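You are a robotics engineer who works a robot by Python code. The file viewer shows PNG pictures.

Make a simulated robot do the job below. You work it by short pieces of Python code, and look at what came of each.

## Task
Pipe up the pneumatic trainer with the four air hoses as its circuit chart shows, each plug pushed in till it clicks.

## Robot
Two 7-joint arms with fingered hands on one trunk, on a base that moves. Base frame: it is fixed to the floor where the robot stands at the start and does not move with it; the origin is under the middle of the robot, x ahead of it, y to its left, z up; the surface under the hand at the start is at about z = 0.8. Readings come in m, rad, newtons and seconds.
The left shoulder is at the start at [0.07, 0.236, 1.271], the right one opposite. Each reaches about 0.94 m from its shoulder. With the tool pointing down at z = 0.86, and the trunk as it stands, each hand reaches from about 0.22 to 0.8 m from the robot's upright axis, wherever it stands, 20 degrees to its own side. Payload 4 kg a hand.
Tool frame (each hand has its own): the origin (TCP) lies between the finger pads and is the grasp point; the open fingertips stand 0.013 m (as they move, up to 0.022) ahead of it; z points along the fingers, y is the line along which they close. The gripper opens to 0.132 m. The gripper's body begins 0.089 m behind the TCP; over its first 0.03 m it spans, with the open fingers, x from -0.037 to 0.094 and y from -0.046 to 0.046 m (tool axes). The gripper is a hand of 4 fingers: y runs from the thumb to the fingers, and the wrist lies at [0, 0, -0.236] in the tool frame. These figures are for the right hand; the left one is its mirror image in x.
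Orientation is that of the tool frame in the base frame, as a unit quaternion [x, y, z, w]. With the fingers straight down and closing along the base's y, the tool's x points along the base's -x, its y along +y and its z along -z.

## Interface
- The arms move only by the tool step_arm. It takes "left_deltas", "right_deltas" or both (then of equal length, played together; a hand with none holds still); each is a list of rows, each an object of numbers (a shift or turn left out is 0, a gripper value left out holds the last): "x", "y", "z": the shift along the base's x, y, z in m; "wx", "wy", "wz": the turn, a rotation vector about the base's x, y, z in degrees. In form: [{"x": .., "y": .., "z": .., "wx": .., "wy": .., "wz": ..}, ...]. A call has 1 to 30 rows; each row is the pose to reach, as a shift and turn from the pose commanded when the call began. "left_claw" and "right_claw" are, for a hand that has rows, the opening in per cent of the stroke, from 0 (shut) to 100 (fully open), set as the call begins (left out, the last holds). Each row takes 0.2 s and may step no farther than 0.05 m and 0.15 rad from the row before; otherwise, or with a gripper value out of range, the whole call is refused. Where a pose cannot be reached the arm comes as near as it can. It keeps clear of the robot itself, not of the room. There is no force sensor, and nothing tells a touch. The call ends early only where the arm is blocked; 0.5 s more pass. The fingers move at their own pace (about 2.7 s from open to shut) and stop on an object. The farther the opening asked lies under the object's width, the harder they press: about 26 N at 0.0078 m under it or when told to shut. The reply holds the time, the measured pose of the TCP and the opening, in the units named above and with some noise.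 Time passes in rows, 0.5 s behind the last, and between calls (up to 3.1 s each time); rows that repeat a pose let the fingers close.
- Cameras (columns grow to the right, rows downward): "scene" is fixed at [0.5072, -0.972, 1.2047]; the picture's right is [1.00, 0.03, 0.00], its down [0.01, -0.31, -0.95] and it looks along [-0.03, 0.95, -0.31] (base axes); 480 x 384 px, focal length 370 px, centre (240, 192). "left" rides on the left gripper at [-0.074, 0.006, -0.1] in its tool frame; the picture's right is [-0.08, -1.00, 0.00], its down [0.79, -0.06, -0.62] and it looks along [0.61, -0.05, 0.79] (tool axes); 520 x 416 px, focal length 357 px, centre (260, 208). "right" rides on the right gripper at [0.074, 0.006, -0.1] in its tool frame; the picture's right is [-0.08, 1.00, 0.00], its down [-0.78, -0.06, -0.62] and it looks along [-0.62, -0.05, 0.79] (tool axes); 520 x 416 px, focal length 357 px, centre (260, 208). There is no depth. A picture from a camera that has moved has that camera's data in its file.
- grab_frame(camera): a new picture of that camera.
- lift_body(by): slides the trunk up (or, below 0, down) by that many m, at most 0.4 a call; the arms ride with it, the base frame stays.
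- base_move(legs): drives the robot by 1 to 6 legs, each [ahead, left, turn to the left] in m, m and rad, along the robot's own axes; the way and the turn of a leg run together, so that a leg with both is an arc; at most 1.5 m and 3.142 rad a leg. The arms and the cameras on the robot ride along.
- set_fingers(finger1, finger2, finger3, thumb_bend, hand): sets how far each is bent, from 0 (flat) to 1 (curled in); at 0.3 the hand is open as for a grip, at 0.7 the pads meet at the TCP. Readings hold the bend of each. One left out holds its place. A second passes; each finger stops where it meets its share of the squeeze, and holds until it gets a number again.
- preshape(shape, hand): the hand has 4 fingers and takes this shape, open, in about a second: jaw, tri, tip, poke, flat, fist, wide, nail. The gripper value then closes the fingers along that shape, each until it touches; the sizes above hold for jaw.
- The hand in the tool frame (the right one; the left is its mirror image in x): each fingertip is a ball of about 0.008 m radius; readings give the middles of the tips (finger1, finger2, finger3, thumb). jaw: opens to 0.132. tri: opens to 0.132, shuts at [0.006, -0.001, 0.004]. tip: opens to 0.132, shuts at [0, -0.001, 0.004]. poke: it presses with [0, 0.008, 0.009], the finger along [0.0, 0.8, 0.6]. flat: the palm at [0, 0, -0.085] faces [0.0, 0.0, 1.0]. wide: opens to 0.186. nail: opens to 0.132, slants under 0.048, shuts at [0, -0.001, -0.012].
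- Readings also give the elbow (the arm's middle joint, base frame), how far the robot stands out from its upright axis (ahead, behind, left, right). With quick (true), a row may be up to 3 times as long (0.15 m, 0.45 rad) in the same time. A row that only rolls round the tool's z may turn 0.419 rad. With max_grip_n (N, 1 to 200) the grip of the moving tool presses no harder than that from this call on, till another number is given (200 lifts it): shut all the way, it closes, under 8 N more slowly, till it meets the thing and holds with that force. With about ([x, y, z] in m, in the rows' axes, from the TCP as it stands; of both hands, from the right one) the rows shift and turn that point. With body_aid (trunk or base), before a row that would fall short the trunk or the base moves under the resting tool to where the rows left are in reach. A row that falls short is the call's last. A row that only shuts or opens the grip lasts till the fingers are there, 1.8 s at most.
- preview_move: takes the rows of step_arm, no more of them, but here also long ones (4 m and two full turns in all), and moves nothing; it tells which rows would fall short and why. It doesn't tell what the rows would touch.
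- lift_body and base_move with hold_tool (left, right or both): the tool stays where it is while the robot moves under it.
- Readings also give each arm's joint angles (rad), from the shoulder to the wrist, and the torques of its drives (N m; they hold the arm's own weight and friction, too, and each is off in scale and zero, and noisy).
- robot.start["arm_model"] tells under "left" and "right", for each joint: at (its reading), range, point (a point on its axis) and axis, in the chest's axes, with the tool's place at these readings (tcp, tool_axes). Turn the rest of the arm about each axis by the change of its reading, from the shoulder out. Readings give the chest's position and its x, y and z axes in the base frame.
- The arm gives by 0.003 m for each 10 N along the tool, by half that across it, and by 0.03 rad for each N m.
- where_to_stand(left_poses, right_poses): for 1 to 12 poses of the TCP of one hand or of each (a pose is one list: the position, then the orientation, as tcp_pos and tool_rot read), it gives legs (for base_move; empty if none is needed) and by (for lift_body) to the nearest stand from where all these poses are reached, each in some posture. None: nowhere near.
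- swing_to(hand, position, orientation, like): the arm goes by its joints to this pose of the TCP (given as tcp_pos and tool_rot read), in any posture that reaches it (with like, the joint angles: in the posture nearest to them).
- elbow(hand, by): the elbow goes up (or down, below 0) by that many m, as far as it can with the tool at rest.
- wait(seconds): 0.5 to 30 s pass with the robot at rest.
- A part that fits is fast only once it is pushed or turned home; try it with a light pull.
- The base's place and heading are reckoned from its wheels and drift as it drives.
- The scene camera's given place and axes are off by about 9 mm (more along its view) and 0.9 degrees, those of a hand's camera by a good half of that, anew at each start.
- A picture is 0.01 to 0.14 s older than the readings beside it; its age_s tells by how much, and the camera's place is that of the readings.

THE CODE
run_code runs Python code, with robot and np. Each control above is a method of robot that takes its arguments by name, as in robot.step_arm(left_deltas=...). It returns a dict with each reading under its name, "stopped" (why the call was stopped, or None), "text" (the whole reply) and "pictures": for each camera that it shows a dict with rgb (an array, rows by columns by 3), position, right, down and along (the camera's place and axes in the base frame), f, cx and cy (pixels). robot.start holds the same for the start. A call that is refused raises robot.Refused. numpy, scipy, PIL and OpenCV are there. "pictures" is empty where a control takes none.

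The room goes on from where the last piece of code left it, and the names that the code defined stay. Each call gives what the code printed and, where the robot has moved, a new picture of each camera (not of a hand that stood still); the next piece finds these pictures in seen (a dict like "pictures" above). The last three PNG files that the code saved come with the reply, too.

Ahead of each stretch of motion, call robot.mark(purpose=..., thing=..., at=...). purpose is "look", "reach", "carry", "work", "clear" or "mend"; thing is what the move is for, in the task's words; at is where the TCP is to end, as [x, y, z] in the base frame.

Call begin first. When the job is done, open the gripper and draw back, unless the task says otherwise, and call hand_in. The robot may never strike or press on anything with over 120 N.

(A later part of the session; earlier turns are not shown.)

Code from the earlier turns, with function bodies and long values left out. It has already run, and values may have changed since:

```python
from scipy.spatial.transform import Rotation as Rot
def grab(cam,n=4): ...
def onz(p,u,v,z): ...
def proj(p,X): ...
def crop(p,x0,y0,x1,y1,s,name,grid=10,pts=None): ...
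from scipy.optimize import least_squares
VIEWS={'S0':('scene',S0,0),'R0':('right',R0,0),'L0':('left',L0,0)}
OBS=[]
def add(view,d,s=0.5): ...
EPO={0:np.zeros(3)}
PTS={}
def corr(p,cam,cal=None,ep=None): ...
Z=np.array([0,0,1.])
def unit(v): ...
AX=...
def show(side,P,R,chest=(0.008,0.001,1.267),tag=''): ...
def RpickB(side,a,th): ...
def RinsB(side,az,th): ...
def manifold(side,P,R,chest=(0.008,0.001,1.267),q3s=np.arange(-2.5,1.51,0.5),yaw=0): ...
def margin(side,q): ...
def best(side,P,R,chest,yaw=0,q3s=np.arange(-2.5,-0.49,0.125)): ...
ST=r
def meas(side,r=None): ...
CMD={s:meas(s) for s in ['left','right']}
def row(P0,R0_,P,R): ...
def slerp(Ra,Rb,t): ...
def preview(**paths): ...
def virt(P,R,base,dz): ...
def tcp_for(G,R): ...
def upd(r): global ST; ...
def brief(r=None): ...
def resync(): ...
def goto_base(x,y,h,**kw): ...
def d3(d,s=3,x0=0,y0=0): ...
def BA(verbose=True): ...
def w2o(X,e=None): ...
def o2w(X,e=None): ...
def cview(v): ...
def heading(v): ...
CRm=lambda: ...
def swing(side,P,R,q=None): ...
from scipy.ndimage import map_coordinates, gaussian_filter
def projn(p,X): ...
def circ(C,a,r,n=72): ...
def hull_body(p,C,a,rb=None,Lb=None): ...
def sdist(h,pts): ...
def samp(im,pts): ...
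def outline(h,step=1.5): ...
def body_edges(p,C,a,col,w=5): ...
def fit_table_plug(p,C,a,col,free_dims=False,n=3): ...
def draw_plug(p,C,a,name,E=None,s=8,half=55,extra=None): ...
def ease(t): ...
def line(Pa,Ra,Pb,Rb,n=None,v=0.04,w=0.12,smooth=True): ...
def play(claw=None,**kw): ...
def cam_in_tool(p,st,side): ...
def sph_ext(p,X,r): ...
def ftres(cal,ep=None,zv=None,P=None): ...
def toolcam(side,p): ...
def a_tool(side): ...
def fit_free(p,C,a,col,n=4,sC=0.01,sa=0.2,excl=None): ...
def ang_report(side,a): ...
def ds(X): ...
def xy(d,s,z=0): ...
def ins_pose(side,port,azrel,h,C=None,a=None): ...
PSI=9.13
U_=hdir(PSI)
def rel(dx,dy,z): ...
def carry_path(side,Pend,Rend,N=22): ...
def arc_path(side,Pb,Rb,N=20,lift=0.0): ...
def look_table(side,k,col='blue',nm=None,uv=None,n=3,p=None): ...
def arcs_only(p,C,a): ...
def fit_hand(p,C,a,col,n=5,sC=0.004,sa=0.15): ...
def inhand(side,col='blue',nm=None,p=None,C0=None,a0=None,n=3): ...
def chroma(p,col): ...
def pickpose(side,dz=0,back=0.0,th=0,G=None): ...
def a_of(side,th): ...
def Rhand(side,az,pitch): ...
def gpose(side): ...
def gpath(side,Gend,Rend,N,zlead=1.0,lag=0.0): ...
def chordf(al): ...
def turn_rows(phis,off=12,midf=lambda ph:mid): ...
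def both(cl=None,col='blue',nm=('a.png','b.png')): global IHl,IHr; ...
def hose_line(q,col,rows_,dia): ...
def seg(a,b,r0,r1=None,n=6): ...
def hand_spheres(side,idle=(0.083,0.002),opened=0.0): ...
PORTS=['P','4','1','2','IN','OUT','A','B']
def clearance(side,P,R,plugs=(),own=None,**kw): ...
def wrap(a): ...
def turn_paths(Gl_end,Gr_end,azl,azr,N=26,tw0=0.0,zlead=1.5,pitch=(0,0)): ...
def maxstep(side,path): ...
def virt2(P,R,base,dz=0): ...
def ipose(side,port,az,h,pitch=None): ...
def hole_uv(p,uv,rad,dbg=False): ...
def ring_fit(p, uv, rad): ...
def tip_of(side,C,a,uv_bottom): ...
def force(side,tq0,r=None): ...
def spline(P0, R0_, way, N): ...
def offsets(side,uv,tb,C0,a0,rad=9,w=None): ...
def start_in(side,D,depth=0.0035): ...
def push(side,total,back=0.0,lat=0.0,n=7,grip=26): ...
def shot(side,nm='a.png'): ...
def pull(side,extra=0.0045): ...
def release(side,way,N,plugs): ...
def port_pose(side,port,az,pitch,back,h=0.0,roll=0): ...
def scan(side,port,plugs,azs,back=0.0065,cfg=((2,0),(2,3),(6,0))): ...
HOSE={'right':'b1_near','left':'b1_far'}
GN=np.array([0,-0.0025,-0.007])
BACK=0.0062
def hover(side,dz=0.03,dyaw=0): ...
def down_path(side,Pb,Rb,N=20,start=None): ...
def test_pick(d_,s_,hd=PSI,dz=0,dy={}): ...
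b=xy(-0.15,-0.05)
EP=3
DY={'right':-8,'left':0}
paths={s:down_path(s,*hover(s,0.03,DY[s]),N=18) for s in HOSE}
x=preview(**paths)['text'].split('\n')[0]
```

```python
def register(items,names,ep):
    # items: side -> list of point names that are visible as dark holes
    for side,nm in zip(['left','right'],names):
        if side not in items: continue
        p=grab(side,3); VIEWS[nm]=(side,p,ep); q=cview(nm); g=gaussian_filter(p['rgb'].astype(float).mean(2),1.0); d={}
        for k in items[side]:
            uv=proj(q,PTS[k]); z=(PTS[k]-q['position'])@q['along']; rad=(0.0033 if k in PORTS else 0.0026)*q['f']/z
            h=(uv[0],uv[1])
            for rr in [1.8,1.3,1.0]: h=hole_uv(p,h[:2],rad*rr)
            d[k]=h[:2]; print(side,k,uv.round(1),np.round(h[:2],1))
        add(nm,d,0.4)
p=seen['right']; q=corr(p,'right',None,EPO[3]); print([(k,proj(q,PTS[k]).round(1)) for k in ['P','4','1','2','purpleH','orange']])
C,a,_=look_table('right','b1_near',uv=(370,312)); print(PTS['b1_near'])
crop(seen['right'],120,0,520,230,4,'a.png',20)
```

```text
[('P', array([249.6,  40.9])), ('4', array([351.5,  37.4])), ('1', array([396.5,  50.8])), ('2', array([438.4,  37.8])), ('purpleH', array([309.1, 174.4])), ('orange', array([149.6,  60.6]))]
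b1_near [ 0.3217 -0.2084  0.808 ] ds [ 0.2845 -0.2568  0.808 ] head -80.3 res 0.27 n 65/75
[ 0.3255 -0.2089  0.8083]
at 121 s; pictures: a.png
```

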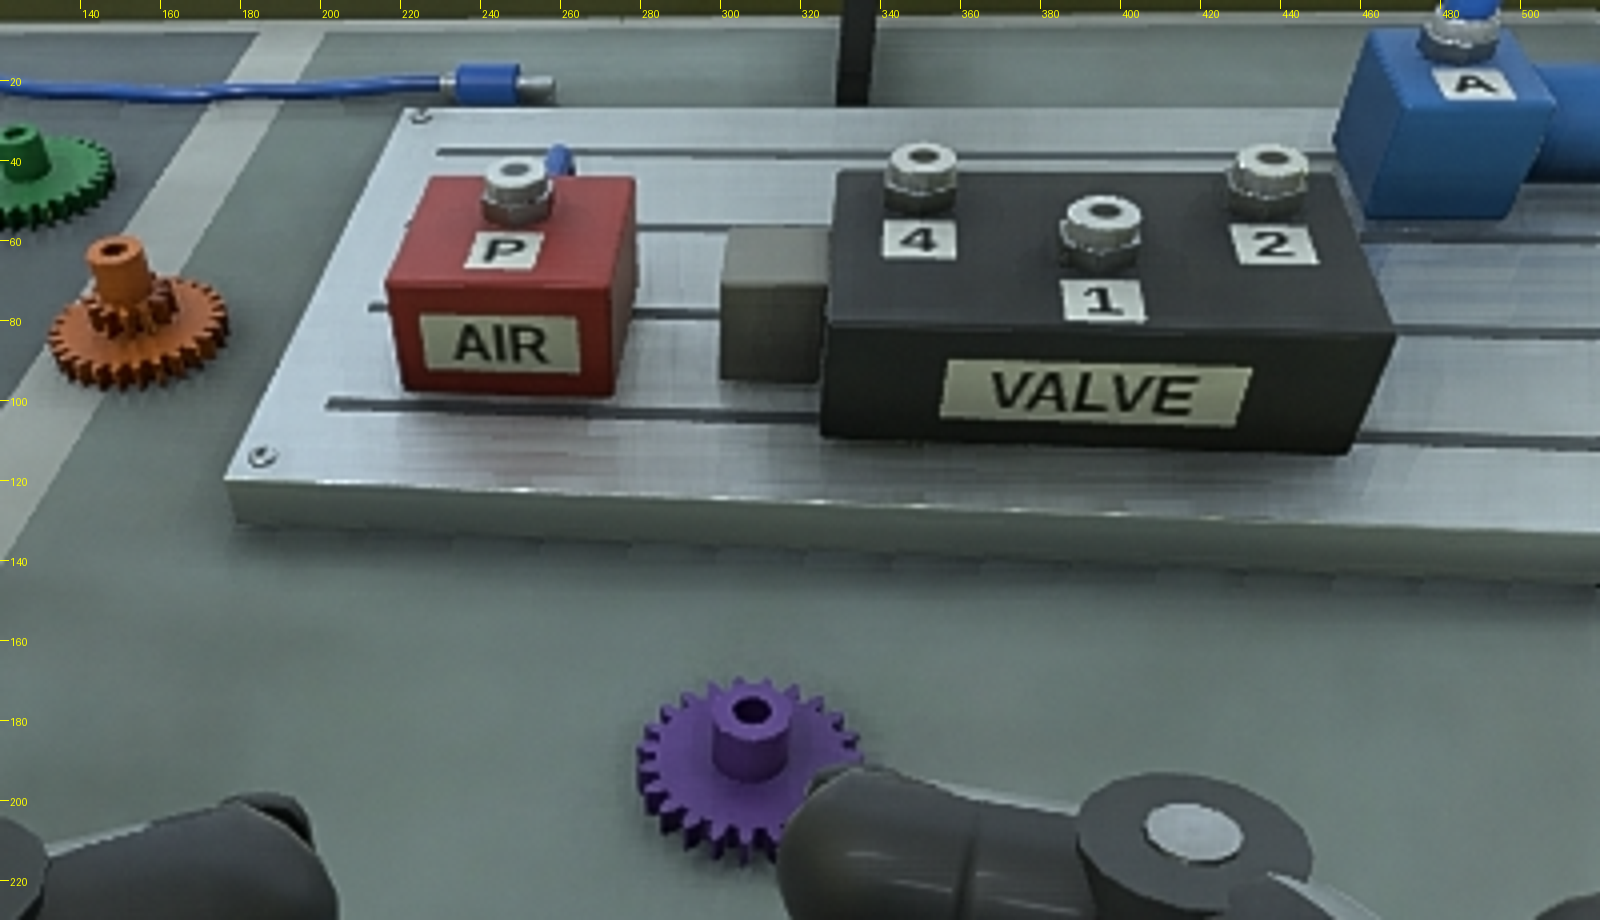

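```python
VIEWS['R11']=('right',grab('right',3),3)
add('R11',d3({'P':(515,169),'4':(924,156),'1':(1106,211),'2':(1273,157),'purpleH':(752,710),'orange':(115,249),'scr1':(262,456)},4,120,0),0.4)
def fit_epoch(ep):
    ob=[o for o in OBS if VIEWS[o[0]][2]==ep]; e0=EPO[ep].copy()
    f=lambda e:np.r_[np.concatenate([(proj(corr(VIEWS[v][1],VIEWS[v][0],None,e),PTS[k])-[u,w])/s for v,k,u,w,s in ob]),(e-e0)/[0.005,0.005,0.005]]
    s=least_squares(f,e0,x_scale=0.001); EPO[ep]=s.x; print('epoch',ep,s.x,'rms',np.sqrt((s.fun**2).mean()))
fit_epoch(3)
C,a,_=look_table('right','b1_near',uv=(370,312)); AX['b1_near']=a
paths={s:down_path(s,*hover(s,0.03,DY[s]),N=21) for s in HOSE}
print([maxstep(s,paths[s]) for s in paths])
x=preview(**paths)['text'].split('\n')[0]; print(x)
if 'every row' in x:
    r=play(claw={'left':21,'right':21},**paths); brief(); print(r['left_fingertips'],r['right_fingertips'])
    LK={s:look_table(s,HOSE[s],nm=n) for s,n in [('left','a.png'),('right','b.png')]}
```

```text
epoch 3 [ 0.0035 -0.002   0.005 ] rms 0.585906555966322
b1_near [ 0.3254 -0.2085  0.808 ] ds [ 0.2882 -0.2574  0.808 ] head -80.2 res 0.28 n 64/75
[(np.float64(0.011), np.float64(0.128)), (np.float64(0.014), np.float64(0.134))]
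every row is in reach
t 126.1 base [-0.1399, -0.0718, 0.153] trunk [-0.814, 0.126]
left [0.2573 0.1961 0.8328] err mm [-0.1 -0.6  1.6] deg [ 0.    0.   -0.03] w 0.0292 q [ 1.17  0.77 -1.65  1.85 -1.3  -0.38  2.62] elb [0.11 0.42 1.22]
right [ 0.3209 -0.204   0.8307] err mm [-1.5 -1.6 -0.6] deg [ 0.08  0.24 -0.15] w 0.0274 q [ 1.03  0.74 -1.45  1.82 -1.41 -0.44  2.71] elb [ 0.23 -0.47  1.2 ]
[[-0.0229, 0.1024, -0.0107], [-0.0003, 0.0215, -0.0104], [0.023, 0.1009, -0.0097], [0.0008, -0.0243, -0.0123]] [[0.0228, 0.0983, -0.0075], [-0.0003, 0.0218, -0.0106], [-0.023, 0.098, -0.0081], [0.0001, -0.0242, -0.0125]]
b1_far [0.258  0.2007 0.808 ] ds [0.2866 0.1572 0.808 ] head 100.0 res 0.05 n 92/99
b1_near [ 0.326 -0.208  0.808] ds [ 0.2888 -0.2571  0.808 ] head -80.5 res 0.08 n 97/101
at 126 s; pictures: scene, right, left, a.png, b.png
```

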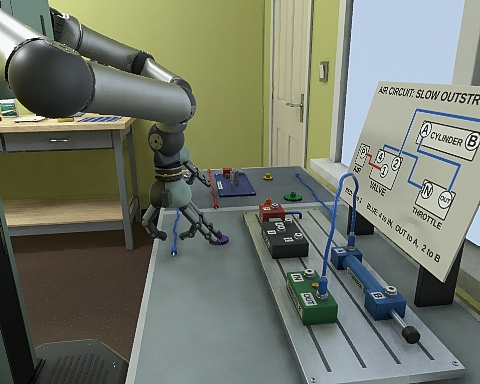

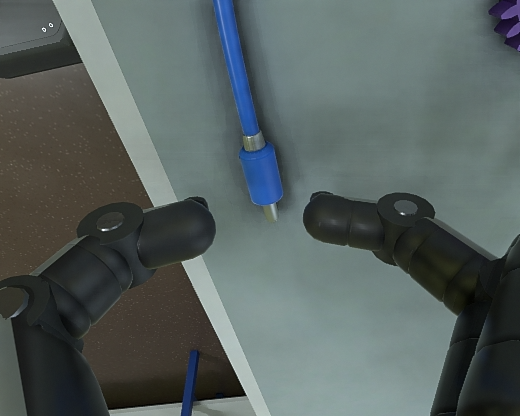

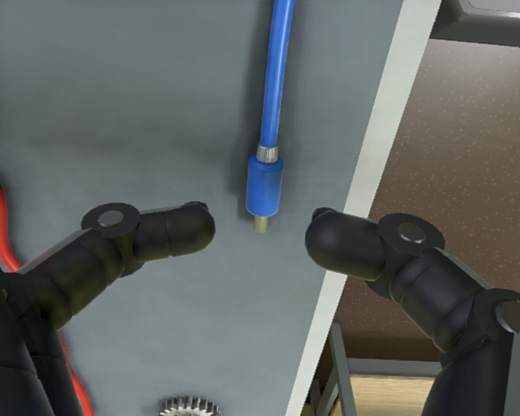

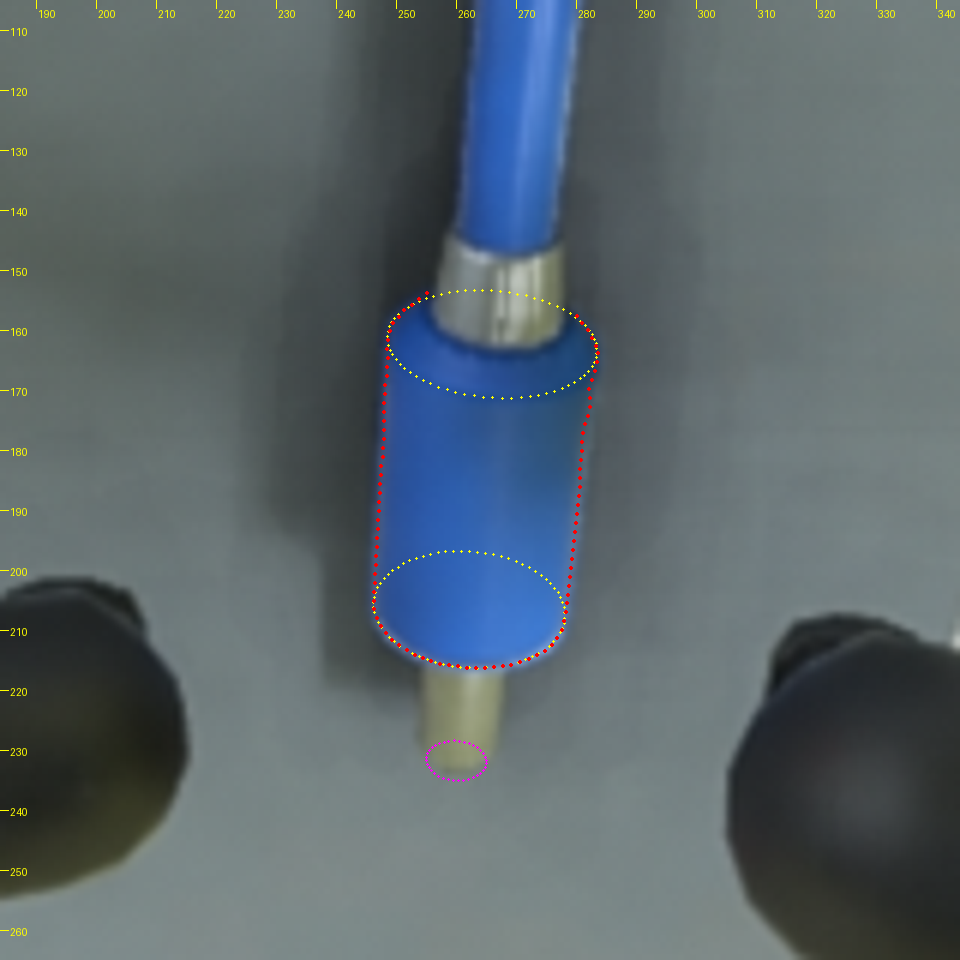

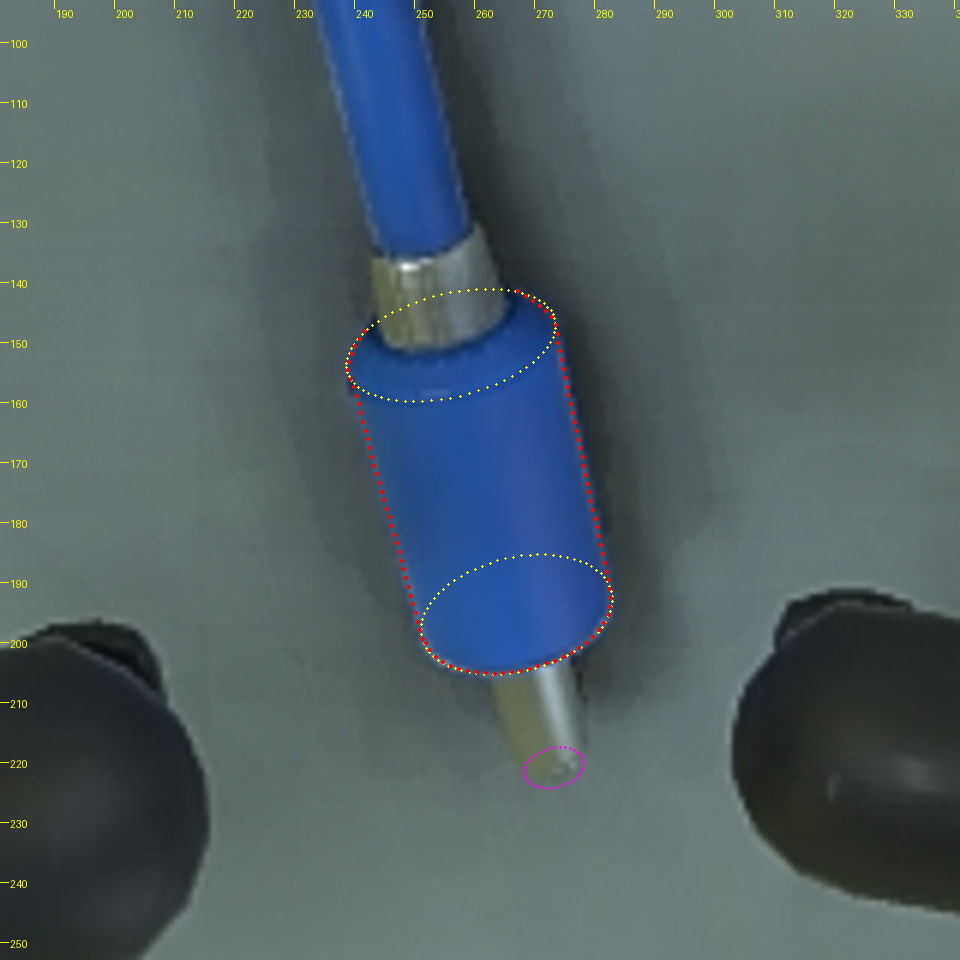

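```python
from PIL import Image
for s,nm in [('left','a.png'),('right','b.png')]:
    p=grab(s,3); P,R=CMD[s]
    C0=R.T@(w2o(LK[s][0])-P)
    print(s,'LK',LK[s][0],LK[s][1],'C0',C0)
    Image.fromarray(p['rgb'].astype(np.uint8)).resize((1040,832),Image.LANCZOS).save(nm)
p=grab('scene',3); Image.fromarray(p['rgb'].astype(np.uint8)).resize((960,768),Image.LANCZOS).save('c.png')
```

```text
left LK [0.258  0.2007 0.808 ] [-0.1738  0.9848  0.    ] C0 [ 0.0049 -0.0011  0.0232]
right LK [ 0.326 -0.208  0.808] [ 0.1651 -0.9863  0.    ] C0 [-0.0053 -0.0012  0.0233]
at 126 s; pictures: a.png, b.png, c.png
```

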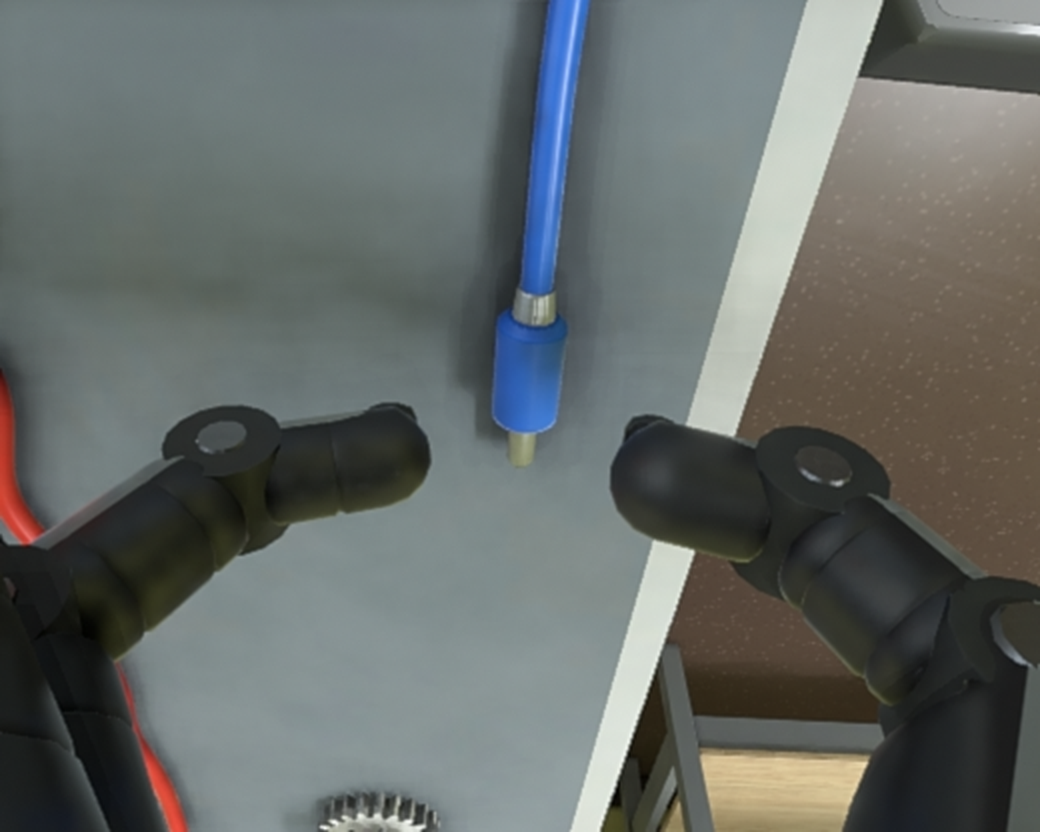

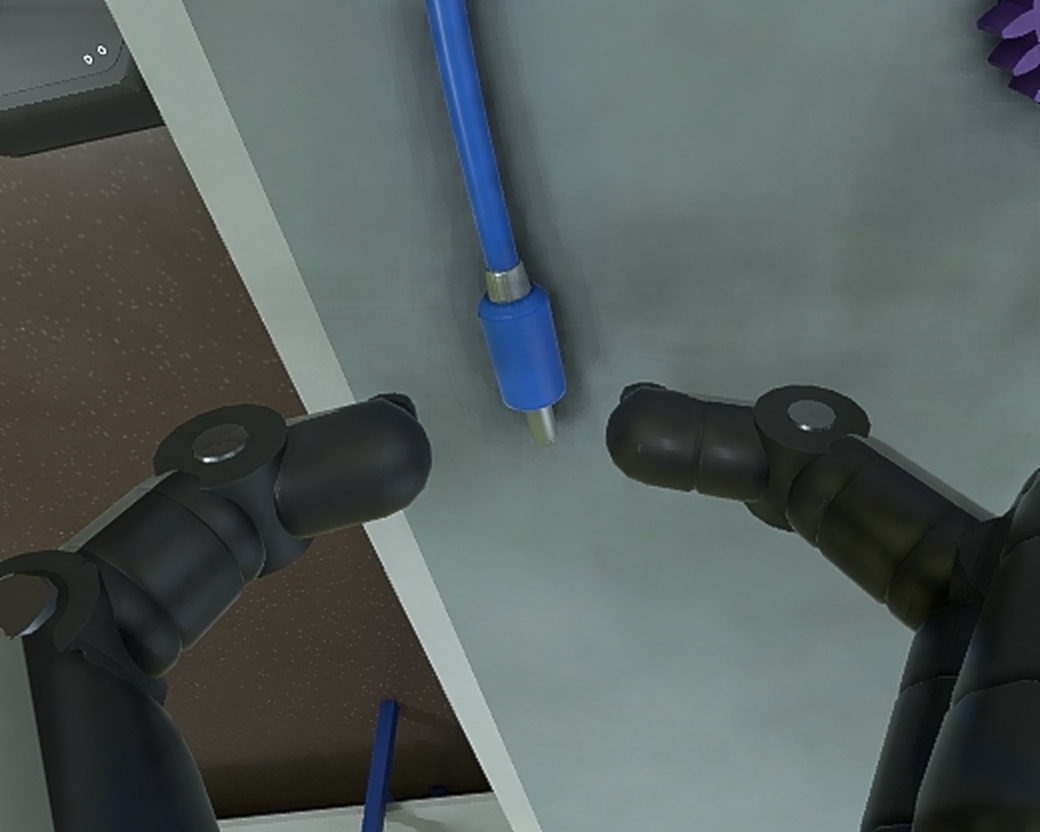

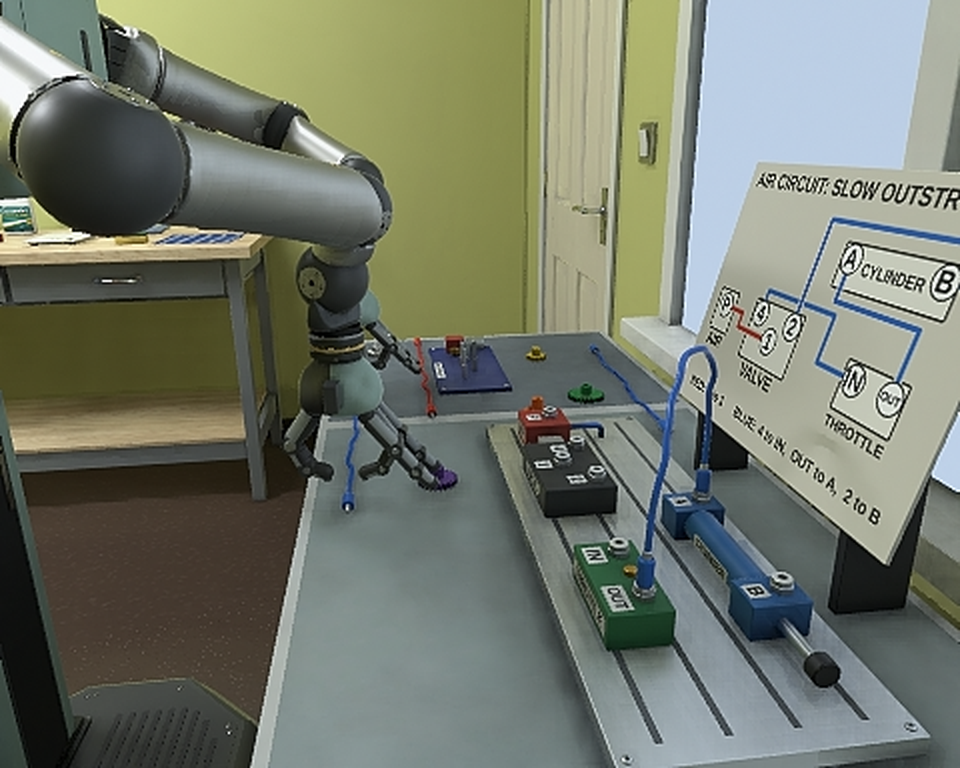

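```python
FT={}
for s,nm in [('left','a.png'),('right','b.png')]:
    p=grab(s,4); P,R=CMD[s]
    C0=R.T@(w2o(LK[s][0])-P); a0=R.T@LK[s][1]
    Ct,at,E,e=fit_free(toolcam(s,p),C0,a0,'blue')
    print(s,'C0',C0,'Ct',Ct,'at',at,'res',e,len(E),'z world',(P+R@Ct)[2], 'meas',meas(s)[0]-P)
    draw_plug(toolcam(s,p),Ct,at,nm,E,s=6,half=60)
    FT[s]=(Ct,at,C0)
print(ds(PTS['purpleH']))
for s in ['left','right']: print(s,{k:v for k,v in ST.items() if k.startswith(s) and 'tip' in k})
```

```text
left C0 [ 0.0049 -0.0011  0.0232] Ct [ 0.0066 -0.0023  0.0248] at [ 0.9991 -0.0124 -0.0398] res 0.04046502488070303 98 z world 0.806393638947941 meas [-0.0001 -0.0006  0.0016]
right C0 [-0.0053 -0.0012  0.0233] Ct [-0.0043  0.0001  0.0236] at [-0.9894  0.1388 -0.0415] res 0.11467564931241725 112 z world 0.8077443337866682 meas [-0.0015 -0.0016 -0.0006]
[ 0.3959 -0.2092  0.8216]
left {'left_fingertips': [[-0.0229, 0.1024, -0.0107], [-0.0003, 0.0215, -0.0104], [0.023, 0.1009, -0.0097], [0.0008, -0.0243, -0.0123]]}
right {'right_fingertips': [[0.0228, 0.0983, -0.0075], [-0.0003, 0.0218, -0.0106], [-0.023, 0.098, -0.0081], [0.0001, -0.0242, -0.0125]]}
at 126 s; pictures: a.png, b.png
```

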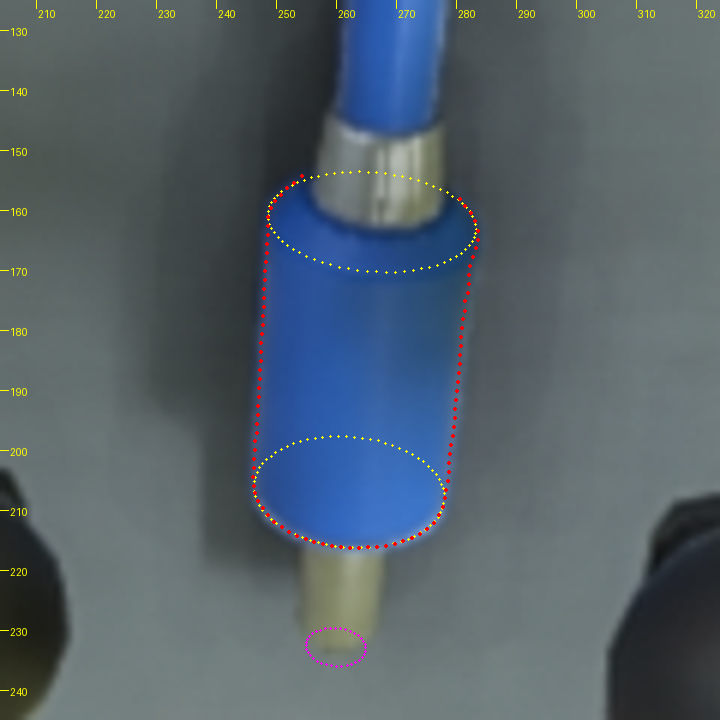

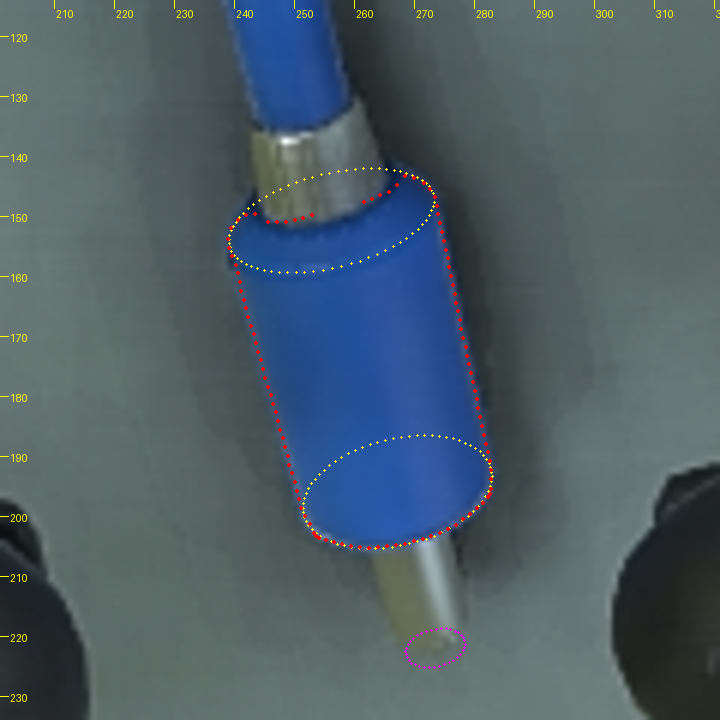

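```python
p=grab('right',2); q=corr(p,'right',None,EPO[EP])
for uv in [(489,11),(494,28),(505,44)]:
    X=onz(q,*uv,0.806); print(ds(X),np.linalg.norm((X-PTS['purpleH'])[:2]))
PN={}
for s in ['left','right']:
    P,R=CMD[s]; Ct=FT[s][0]; tgt=np.array([BACK*(1 if s=='left' else -1),-0.0025,-0.0072])
    if s=='right': tgt[1]=-0.0025+0.0008
    Pn=P+R@(Ct-tgt); PN[s]=(Pn,R); print(s,Pn,Pn-P)
    for t in ST[s+'_fingertips']:
        X=o2w(Pn+R@np.array(t)); print('   ',ds(X),np.linalg.norm((X-PTS['purpleH'])[:2]).round(4))
```

```text
[ 0.3683 -0.2146  0.806 ] 0.028115753632839337
[ 0.3708 -0.22    0.806 ] 0.027336840488974164
[ 0.3752 -0.2257  0.806 ] 0.026447930571520915
left [0.2575 0.1971 0.7992] [ 0.0001  0.0004 -0.032 ]
    [0.3904 0.13   0.8099] 0.3393
    [0.3094 0.1525 0.8096] 0.3719
    [0.3888 0.1759 0.8089] 0.3852
    [0.2636 0.1535 0.8115] 0.3861
right [ 0.3241 -0.2004  0.8005] [ 0.0017  0.0019 -0.0308]
    [ 0.393  -0.2403  0.808 ] 0.0312
    [ 0.3142 -0.2534  0.8111] 0.0929
    [ 0.3869 -0.2857  0.8086] 0.077
    [ 0.2686 -0.2472  0.813 ] 0.1328
at 126 s; pictures: none, as the robot has not moved
```

```python
s='right'; P,R=CMD[s]; Cw=P+R@FT[s][0]
for dy in [-3,-4,-5,-6]:
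  for bk in [0.0062,0.0045]:
    R2=Rot.from_rotvec(Z*np.radians(dy)).as_matrix()@R; aw=R@FT[s][1]; aw[2]=0; aw=unit(aw)
    Gp=Cw-aw*bk; Pn=Gp-R2@np.array([0,-0.0025,-0.0072])
    X=o2w(Pn+R2@np.array(ST[s+'_fingertips'][0])); print(dy,bk,Pn,ds(X),np.linalg.norm((X-PTS['purpleH'])[:2]).round(4))
```

```text
-3 0.0062 [ 0.3241 -0.2006  0.8005] [ 0.3933 -0.2457  0.808 ] 0.0366
-3 0.0045 [ 0.3243 -0.2023  0.8005] [ 0.3934 -0.2474  0.808 ] 0.0383
-4 0.0062 [ 0.3241 -0.2006  0.8005] [ 0.3934 -0.2475  0.808 ] 0.0384
-4 0.0045 [ 0.3243 -0.2023  0.8005] [ 0.3934 -0.2492  0.808 ] 0.0401
-5 0.0062 [ 0.3241 -0.2007  0.8005] [ 0.3934 -0.2493  0.808 ] 0.0402
-5 0.0045 [ 0.3243 -0.2024  0.8005] [ 0.3934 -0.251   0.808 ] 0.0419
-6 0.0062 [ 0.3241 -0.2007  0.8005] [ 0.3934 -0.2511  0.808 ] 0.042
-6 0.0045 [ 0.3243 -0.2024  0.8005] [ 0.3934 -0.2528  0.808 ] 0.0437
at 126 s; pictures: none, as the robot has not moved
```

```python
s='right'; P,R=CMD[s]; Cw=P+R@FT[s][0]
R2=Rot.from_rotvec(Z*np.radians(-3.5)).as_matrix()@R; aw=R@FT[s][1]; aw[2]=0; aw=unit(aw)
PN[s]=(Cw-aw*0.005-R2@np.array([0,-0.0025,-0.0072]),R2)
PN['left'][0][2]=0.7997; PN['right'][0][2]=0.8006
robot.mark(purpose='reach',thing='blue hose (2 to B)',at=PN['right'][0].tolist())
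ps={}
for s in PN:
    P,R=CMD[s]; Pn,Rn=PN[s]
    ps[s]=[(P+(Pn-P)*np.array([h,h,z]),slerp(R,Rn,h)) for h,z in [(0.6,0.25),(1,0.55),(1,0.85),(1,1)]]
r=play(**ps)
r=play(claw={'left':0,'right':0},max_grip_n=7,**{s:[CMD[s]]*6 for s in PN})
print(r['left_gripper_width'],r['right_gripper_width'])
robot.mark(purpose='carry',thing='blue hose (2 to B)',at=(PN['right'][0]+Z*0.02).tolist())
ps={}
for s in PN:
    P,R=CMD[s]; Re=R if s=='left' else Rot.from_rotvec(Z*np.radians(11.5)).as_matrix()@R; G=P+R@GN
    ps[s]=[(G+Z*z-Rr@GN,Rr) for z,t in [(0.006,0),(0.013,0.0),(0.020,0.3),(0.028,1)] for Rr in [slerp(R,Re,t)]]
X=[np.linalg.norm((o2w(P+R@np.array(ST['right_fingertips'][0]))-PTS['purpleH'])[:2]) for P,R in ps['right']]; print(X)
ps['right']=ps['right'][:3]; ps['left']=ps['left'][:3]
r=play(**ps); brief()
print(r['left_gripper_width'],r['right_gripper_width'])
```

```text
0.0068 0.0071
[np.float64(0.03814624405952746), np.float64(0.03814624405952746), np.float64(0.032687162110299935), np.float64(0.021624073729829118)]
t 131.1 base [-0.14, -0.0718, 0.153] trunk [-0.814, 0.126]
left [0.2579 0.1962 0.8216] err mm [ 0.4 -0.9  1.9] deg [ 0.    0.   -0.03] w 0.0068 q [ 1.14  0.76 -1.64  1.83 -1.28 -0.39  2.6 ] elb [0.11 0.42 1.22]
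right [ 0.323  -0.2025  0.8192] err mm [-1.3 -0.8 -1.4] deg [ 0.08  0.08 -0.02] w 0.0071 q [ 1.11  0.73 -1.59  1.8  -1.31 -0.41  2.72] elb [ 0.24 -0.47  1.21]
0.0068 0.0071
at 131 s; pictures: scene, right, left
```

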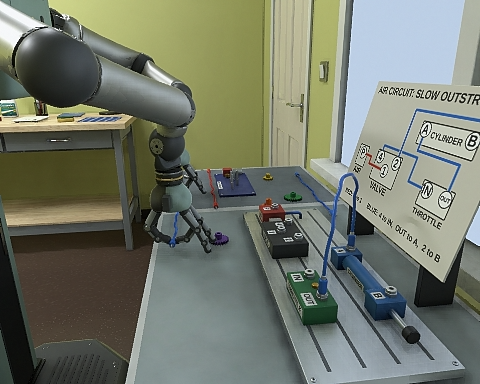

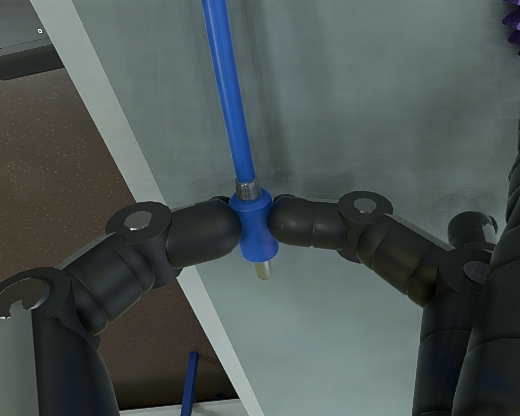

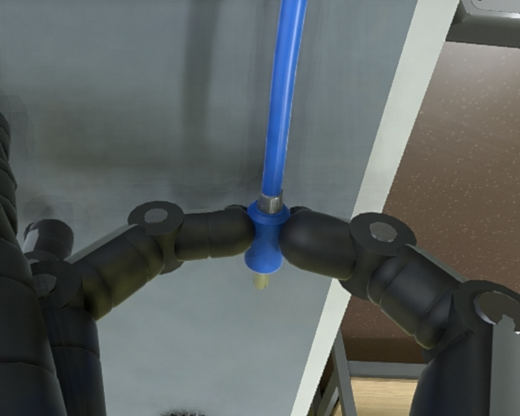

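```python
IHl=inhand('left','blue','a.png',C0=np.array([0.0062,-0.0028,-0.006]),a0=a_of('left',0),n=4)
IHr=inhand('right','blue','b.png',C0=np.array([-0.005,-0.0028,-0.006]),a0=unit(a_of('right',0)+np.array([0,0.1,0])),n=4)
print(IHl[:2],IHr[:2])
```

```text
left C [ 0.005  -0.0026 -0.0081] lean 2.8 side -0.6 res 0.07 49 px [266.  236.7] tip px [260.7 283.5]
right C [-0.004  -0.0026 -0.0081] lean -1.6 side 4.3 res 0.04 46 px [255.4 225.2] tip px [265.6 276.4]
(array([ 0.005 , -0.0026, -0.0081]), array([ 0.9987, -0.0099,  0.0494])) (array([-0.004 , -0.0026, -0.0081]), array([-0.9968,  0.075 , -0.0282]))
at 131 s; pictures: a.png, b.png
```

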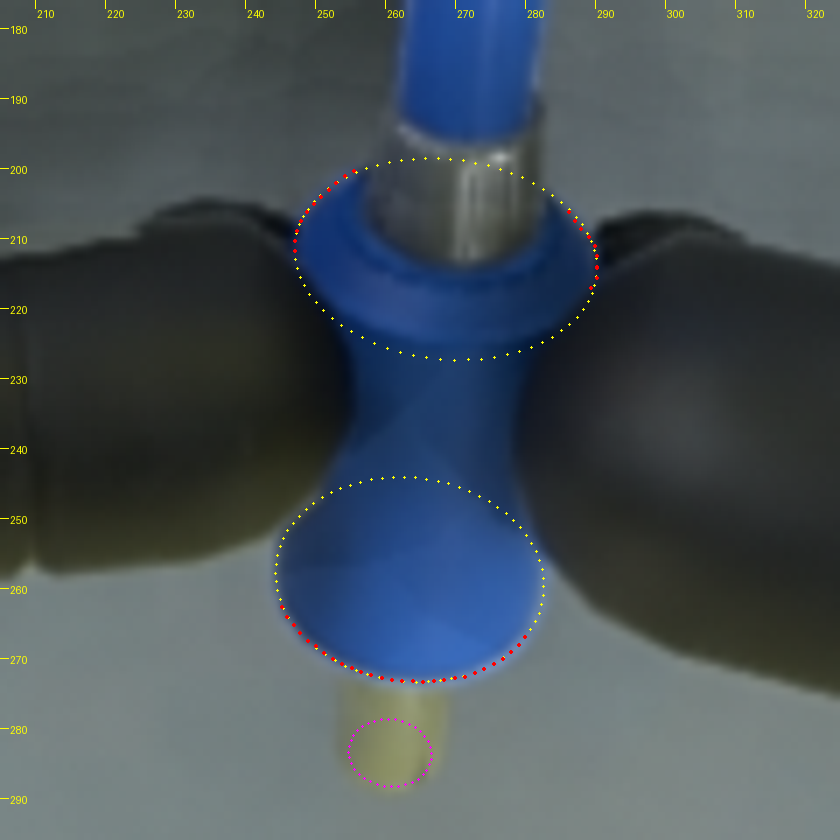

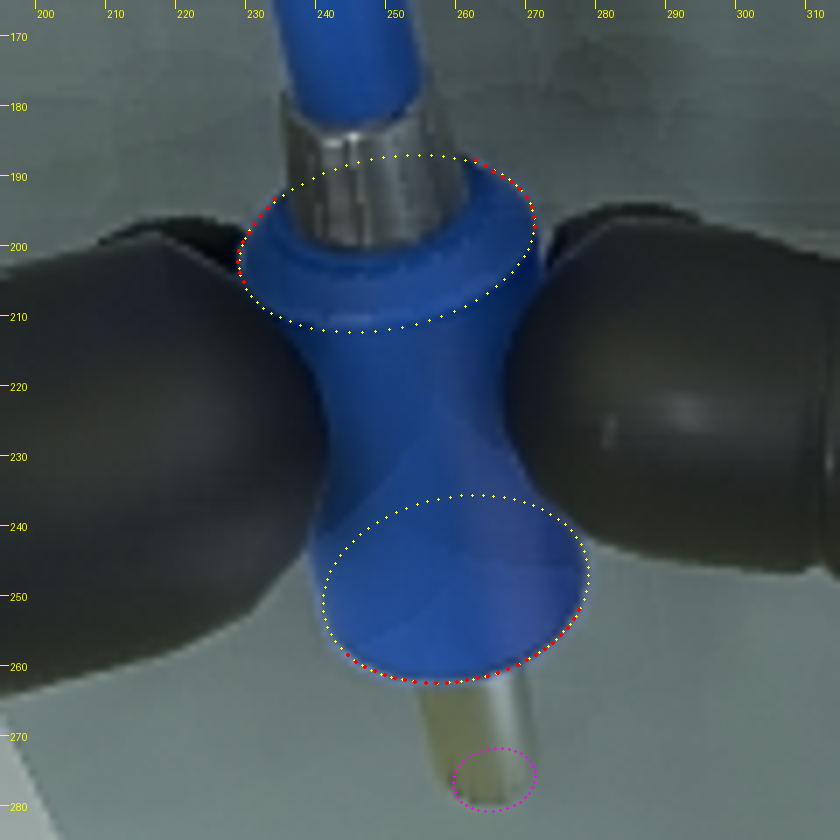

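```python
scan('left','2',['A','OUT'],[-45,-40,-35,-30,-25,-20],back=0.005,cfg=((2,0),(4,0),(6,0),(4,2)))
scan('right','B',['A','OUT'],[25,30,35,40,45,50,55],back=0.004,cfg=((0,0),(2,0),(4,0),(2,4),(2,-4)))
```

```text
left 2 ['A', 'OUT']
  p2 r0 -45:-5(box0) -40:-5(box0) -35:-5(box0) -30:-5(box0) -25:-3(box0) -20:-3(box0)
  p4 r0 -45:-2(box0) -40:-2(box0) -35:-2(box0) -30:-2(box0) -25:-2(box0) -20:-3(box0)
  p6 r0 -45:0(box0) -40:0(box0) -35:-1(box0) -30:-1(box0) -25:-2(box0) -20:-2(box0)
  p4 r2 -45:-2(box0) -40:-1(box0) -35:-1(box0) -30:-1(box0) -25:0(1) -20:-1(1)
right B ['A', 'OUT']
  p0 r0 25:-5(box3) 30:1(box8) 35:1(box8) 40:1(box8) 45:1(box8) 50:1(box8) 55:-1(box8)
  p2 r0 25:-3(box3) 30:2(box8) 35:2(box8) 40:2(box8) 45:3(box8) 50:3(box8) 55:2(box8)
  p4 r0 25:-1(box3) 30:3(box8) 35:3(box8) 40:4(box8) 45:4(box8) 50:4(box8) 55:4(chart)
  p2 r4 25:-3(box3) 30:3(box3) 35:6(box8) 40:6(box8) 45:5(box8) 50:5(box8) 55:3(box8)
  p2 r-4 25:-3(box3) 30:-2(box8) 35:-2(box8) 40:-1(box8) 45:-1(box8) 50:-0(box8) 55:0(box8)
at 131 s; pictures: none, as the robot has not moved
```

```python
def plan_turn(pl,pr,azl,azr,pitch,stand,Gz,N=26,dz=0,offl=0,offr=0):
    b=(*xy(*stand)[:2],np.radians(PSI))
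    Gl=virt2(PTS[pl]*[1,1,0]+Z*Gz+offl,np.eye(3),b,dz)[0]; Gr=virt2(PTS[pr]*[1,1,0]+Z*Gz+offr,np.eye(3),b,dz)[0]
    dh=np.degrees(ST['robot x, y, heading'][2])-PSI
    ps=turn_paths(Gl,Gr,azl+dh,azr+dh,N=N,pitch=pitch)
    return ps,b
ps,b=plan_turn('2','B',-35,42,(5,2),(0.04,-0.42),1.10)
print({s:maxstep(s,ps[s]) for s in ps})
print(preview(**ps)['text'][:900])
for i in range(0,26,3): print(i,ds(ps['left'][i][0]),ds(ps['right'][i][0]))
# with descent
p2={s:ps[s][1::2]+[(ps[s][-1][0]-Z*z,ps[s][-1][1]) for z in [0.05,0.1,0.15,0.2,0.235]] for s in ps}
print(preview(**p2)['text'][:1200])
```

```text
{'left': (np.float64(0.022), np.float64(0.09)), 'right': (np.float64(0.023), np.float64(0.093))}
every row is in reach
left fingertips at the last pose, as now bent (base frame): [[0.412, 0.173, 1.128], [0.366, 0.112, 1.106], [0.408, 0.167, 1.082], [0.353, 0.09, 1.106]]
right fingertips at the last pose, as now bent (base frame): [[0.56, -0.163, 1.127], [0.492, -0.122, 1.104], [0.555, -0.156, 1.081], [0.472, -0.108, 1.105]]
0 [0.2865 0.1532 0.8277] [ 0.2913 -0.2507  0.8286]
3 [0.2915 0.1496 0.8678] [ 0.3078 -0.2507  0.8686]
6 [0.2993 0.142  0.9243] [ 0.3322 -0.2484  0.9251]
9 [0.3098 0.1293 0.987 ] [ 0.3611 -0.2424  0.9879]
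12 [0.323  0.1117 1.0454] [ 0.3908 -0.2322  1.0465]
15 [0.3383 0.0911 1.0892] [ 0.4182 -0.2191  1.0902]
18 [0.3544 0.0702 1.1022] [ 0.4409 -0.2052  1.1028]
21 [0.3691 0.0523 1.1034] [ 0.4578 -0.193   1.1035]
24 [0.3797 0.0403 1.1041] [ 0.4681 -0.1847  1.1037]
every row is in reach
left fingertips at the last pose, as now bent (base frame): [[0.412, 0.173, 0.893], [0.366, 0.112, 0.871], [0.408, 0.167, 0.847], [0.353, 0.09, 0.871]]
right fingertips at the last pose, as now bent (base frame): [[0.56, -0.163, 0.892], [0.492, -0.122, 0.869], [0.555, -0.156, 0.846], [0.472, -0.108, 0.87]]
at 131 s; pictures: scene
```

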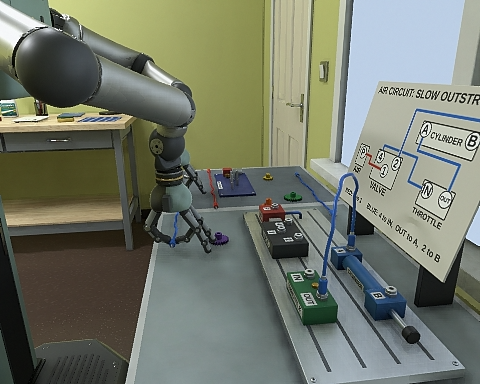

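```python
robot.mark(purpose='carry',thing='blue hose (2 to B)',at=ps['right'][-1][0].tolist())
r=play(**ps,max_grip_n=9); brief()
IHl0,IHr0=IHl,IHr
IHl=inhand('left','blue','a.png',C0=IHl[0],a0=IHl[1],n=4)
IHr=inhand('right','blue','b.png',C0=IHr[0],a0=IHr[1],n=4)
```

```text
t 137.5 base [-0.1399, -0.0718, 0.153] trunk [-0.814, 0.126]
left [0.3716 0.0976 1.1053] err mm [ 0.7 -0.5  1.1] deg [-0.04 -0.16  0.05] w 0.0053 q [ 0.68  1.12 -1.46  2.32  0.56 -0.38  2.37] elb [-0.04  0.48  1.2 ]
right [ 0.4915 -0.1071  1.1036] err mm [-1.6 -0.9 -0.2] deg [-0.02 -0.03  0.26] w 0.0065 q [ 0.74  1.11 -1.28  1.99  0.29 -0.02  2.64] elb [ 0.14 -0.57  1.21]
left C [ 0.0052 -0.0029 -0.0066] lean 2.1 side -0.2 res 0.07 49 px [266.7 234.4] tip px [260.9 281.7]
right C [-0.0037 -0.0032 -0.0085] lean -1.6 side 1.8 res 0.05 44 px [253.7 225.3] tip px [261.2 276.8]
at 138 s; pictures: scene, right, left, a.png, b.png
```

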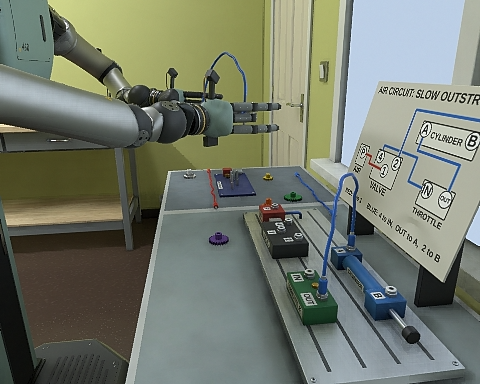

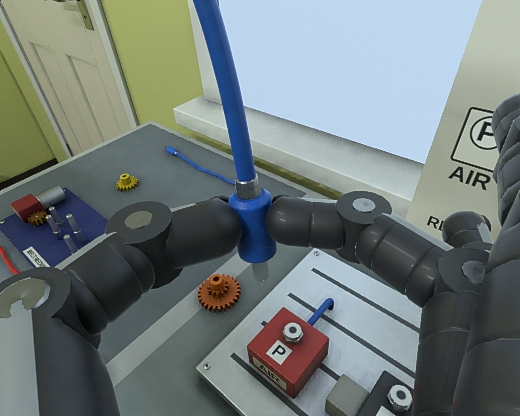

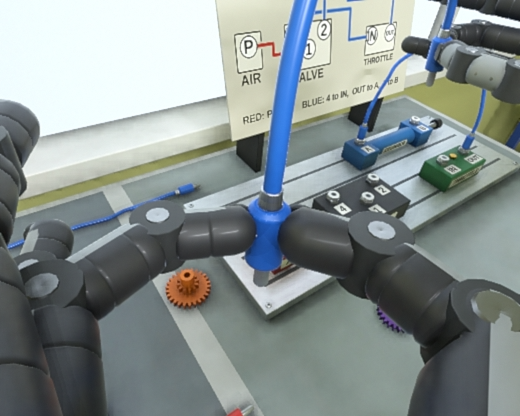

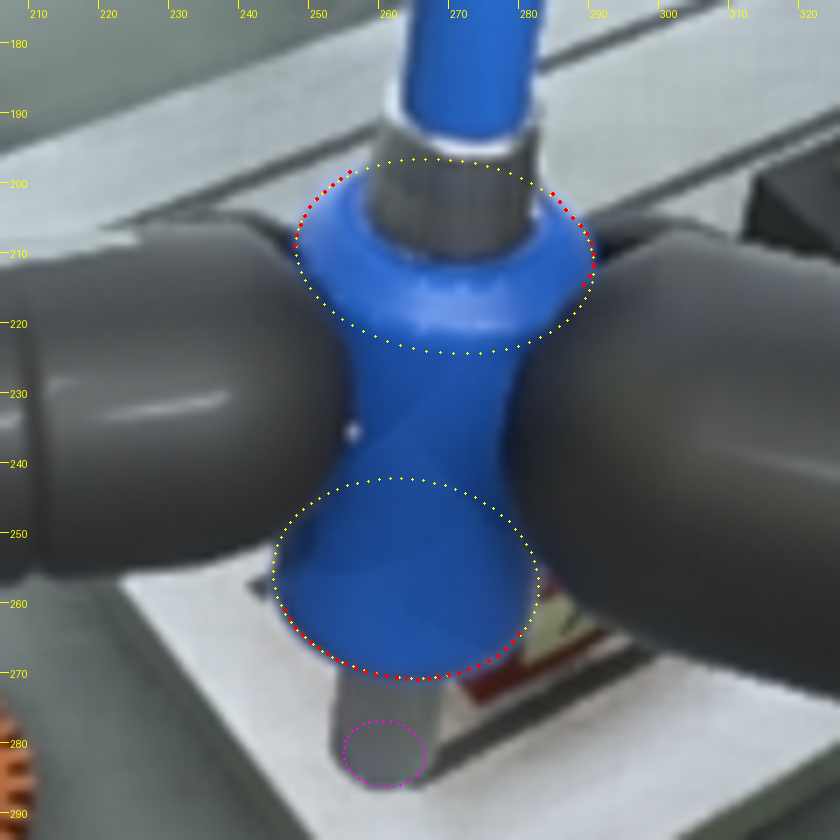

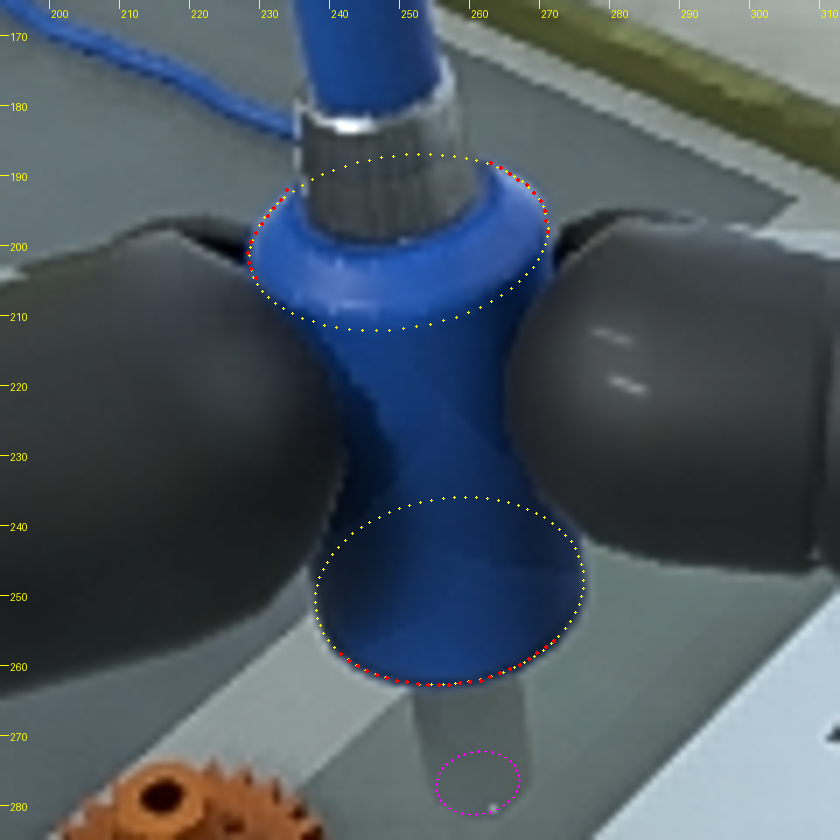

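```python
robot.mark(purpose='carry',thing='blue hose (2 to B)',at=(PTS['B']*[1,1,0]+Z*1.10).tolist())
r=goto_base(*b); print(r['stopped']); resync(); brief()
EP=4; EPO[4]=EPO[3].copy()
pl=grab('left',3); pr=grab('right',3)
for p,s,nm in [(pl,'left','a.png'),(pr,'right','b.png')]:
    q=corr(p,s,None,EPO[EP]); pts=[proj(q,PTS[k]) for k in PORTS]
    print(s,{k:proj(q,PTS[k]).round(1) for k in PORTS})
    crop(p,0,0,520,416,2,nm,grid=50,pts=pts)
```

```text
None
t 140.7 base [0.1032, -0.4115, 0.165] trunk [-0.814, 0.126]
left [ 0.6156 -0.2325  1.1064] err mm [0. 0. 0.] deg [0. 0. 0.] w 0.0053 q [ 0.68  1.12 -1.46  2.32  0.56 -0.38  2.37] elb [0.2  0.15 1.2 ]
right [ 0.7377 -0.4372  1.1053] err mm [0. 0. 0.] deg [0. 0. 0.] w 0.0065 q [ 0.74  1.11 -1.28  1.99  0.29 -0.02  2.64] elb [ 0.39 -0.9   1.21]
left {'P': array([-56.3, 698.4]), '4': array([138.3, 528.2]), '1': array([214.5, 527.6]), '2': array([246. , 447.2]), 'IN': array([397.9, 368.7]), 'OUT': array([440.1, 334.1]), 'A': array([253.6, 317.5]), 'B': array([363.7, 256.4])}
right {'P': array([-32.9, 271. ]), '4': array([  5.1, 313.4]), '1': array([ -9.2, 356.4]), '2': array([ 36.8, 362.6]), 'IN': array([ 90.7, 526.7]), 'OUT': array([144.6, 624.3]), 'A': array([154.5, 336.1]), 'B': array([276.4, 460.8])}
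at 141 s; pictures: scene, right, left, a.png, b.png
```

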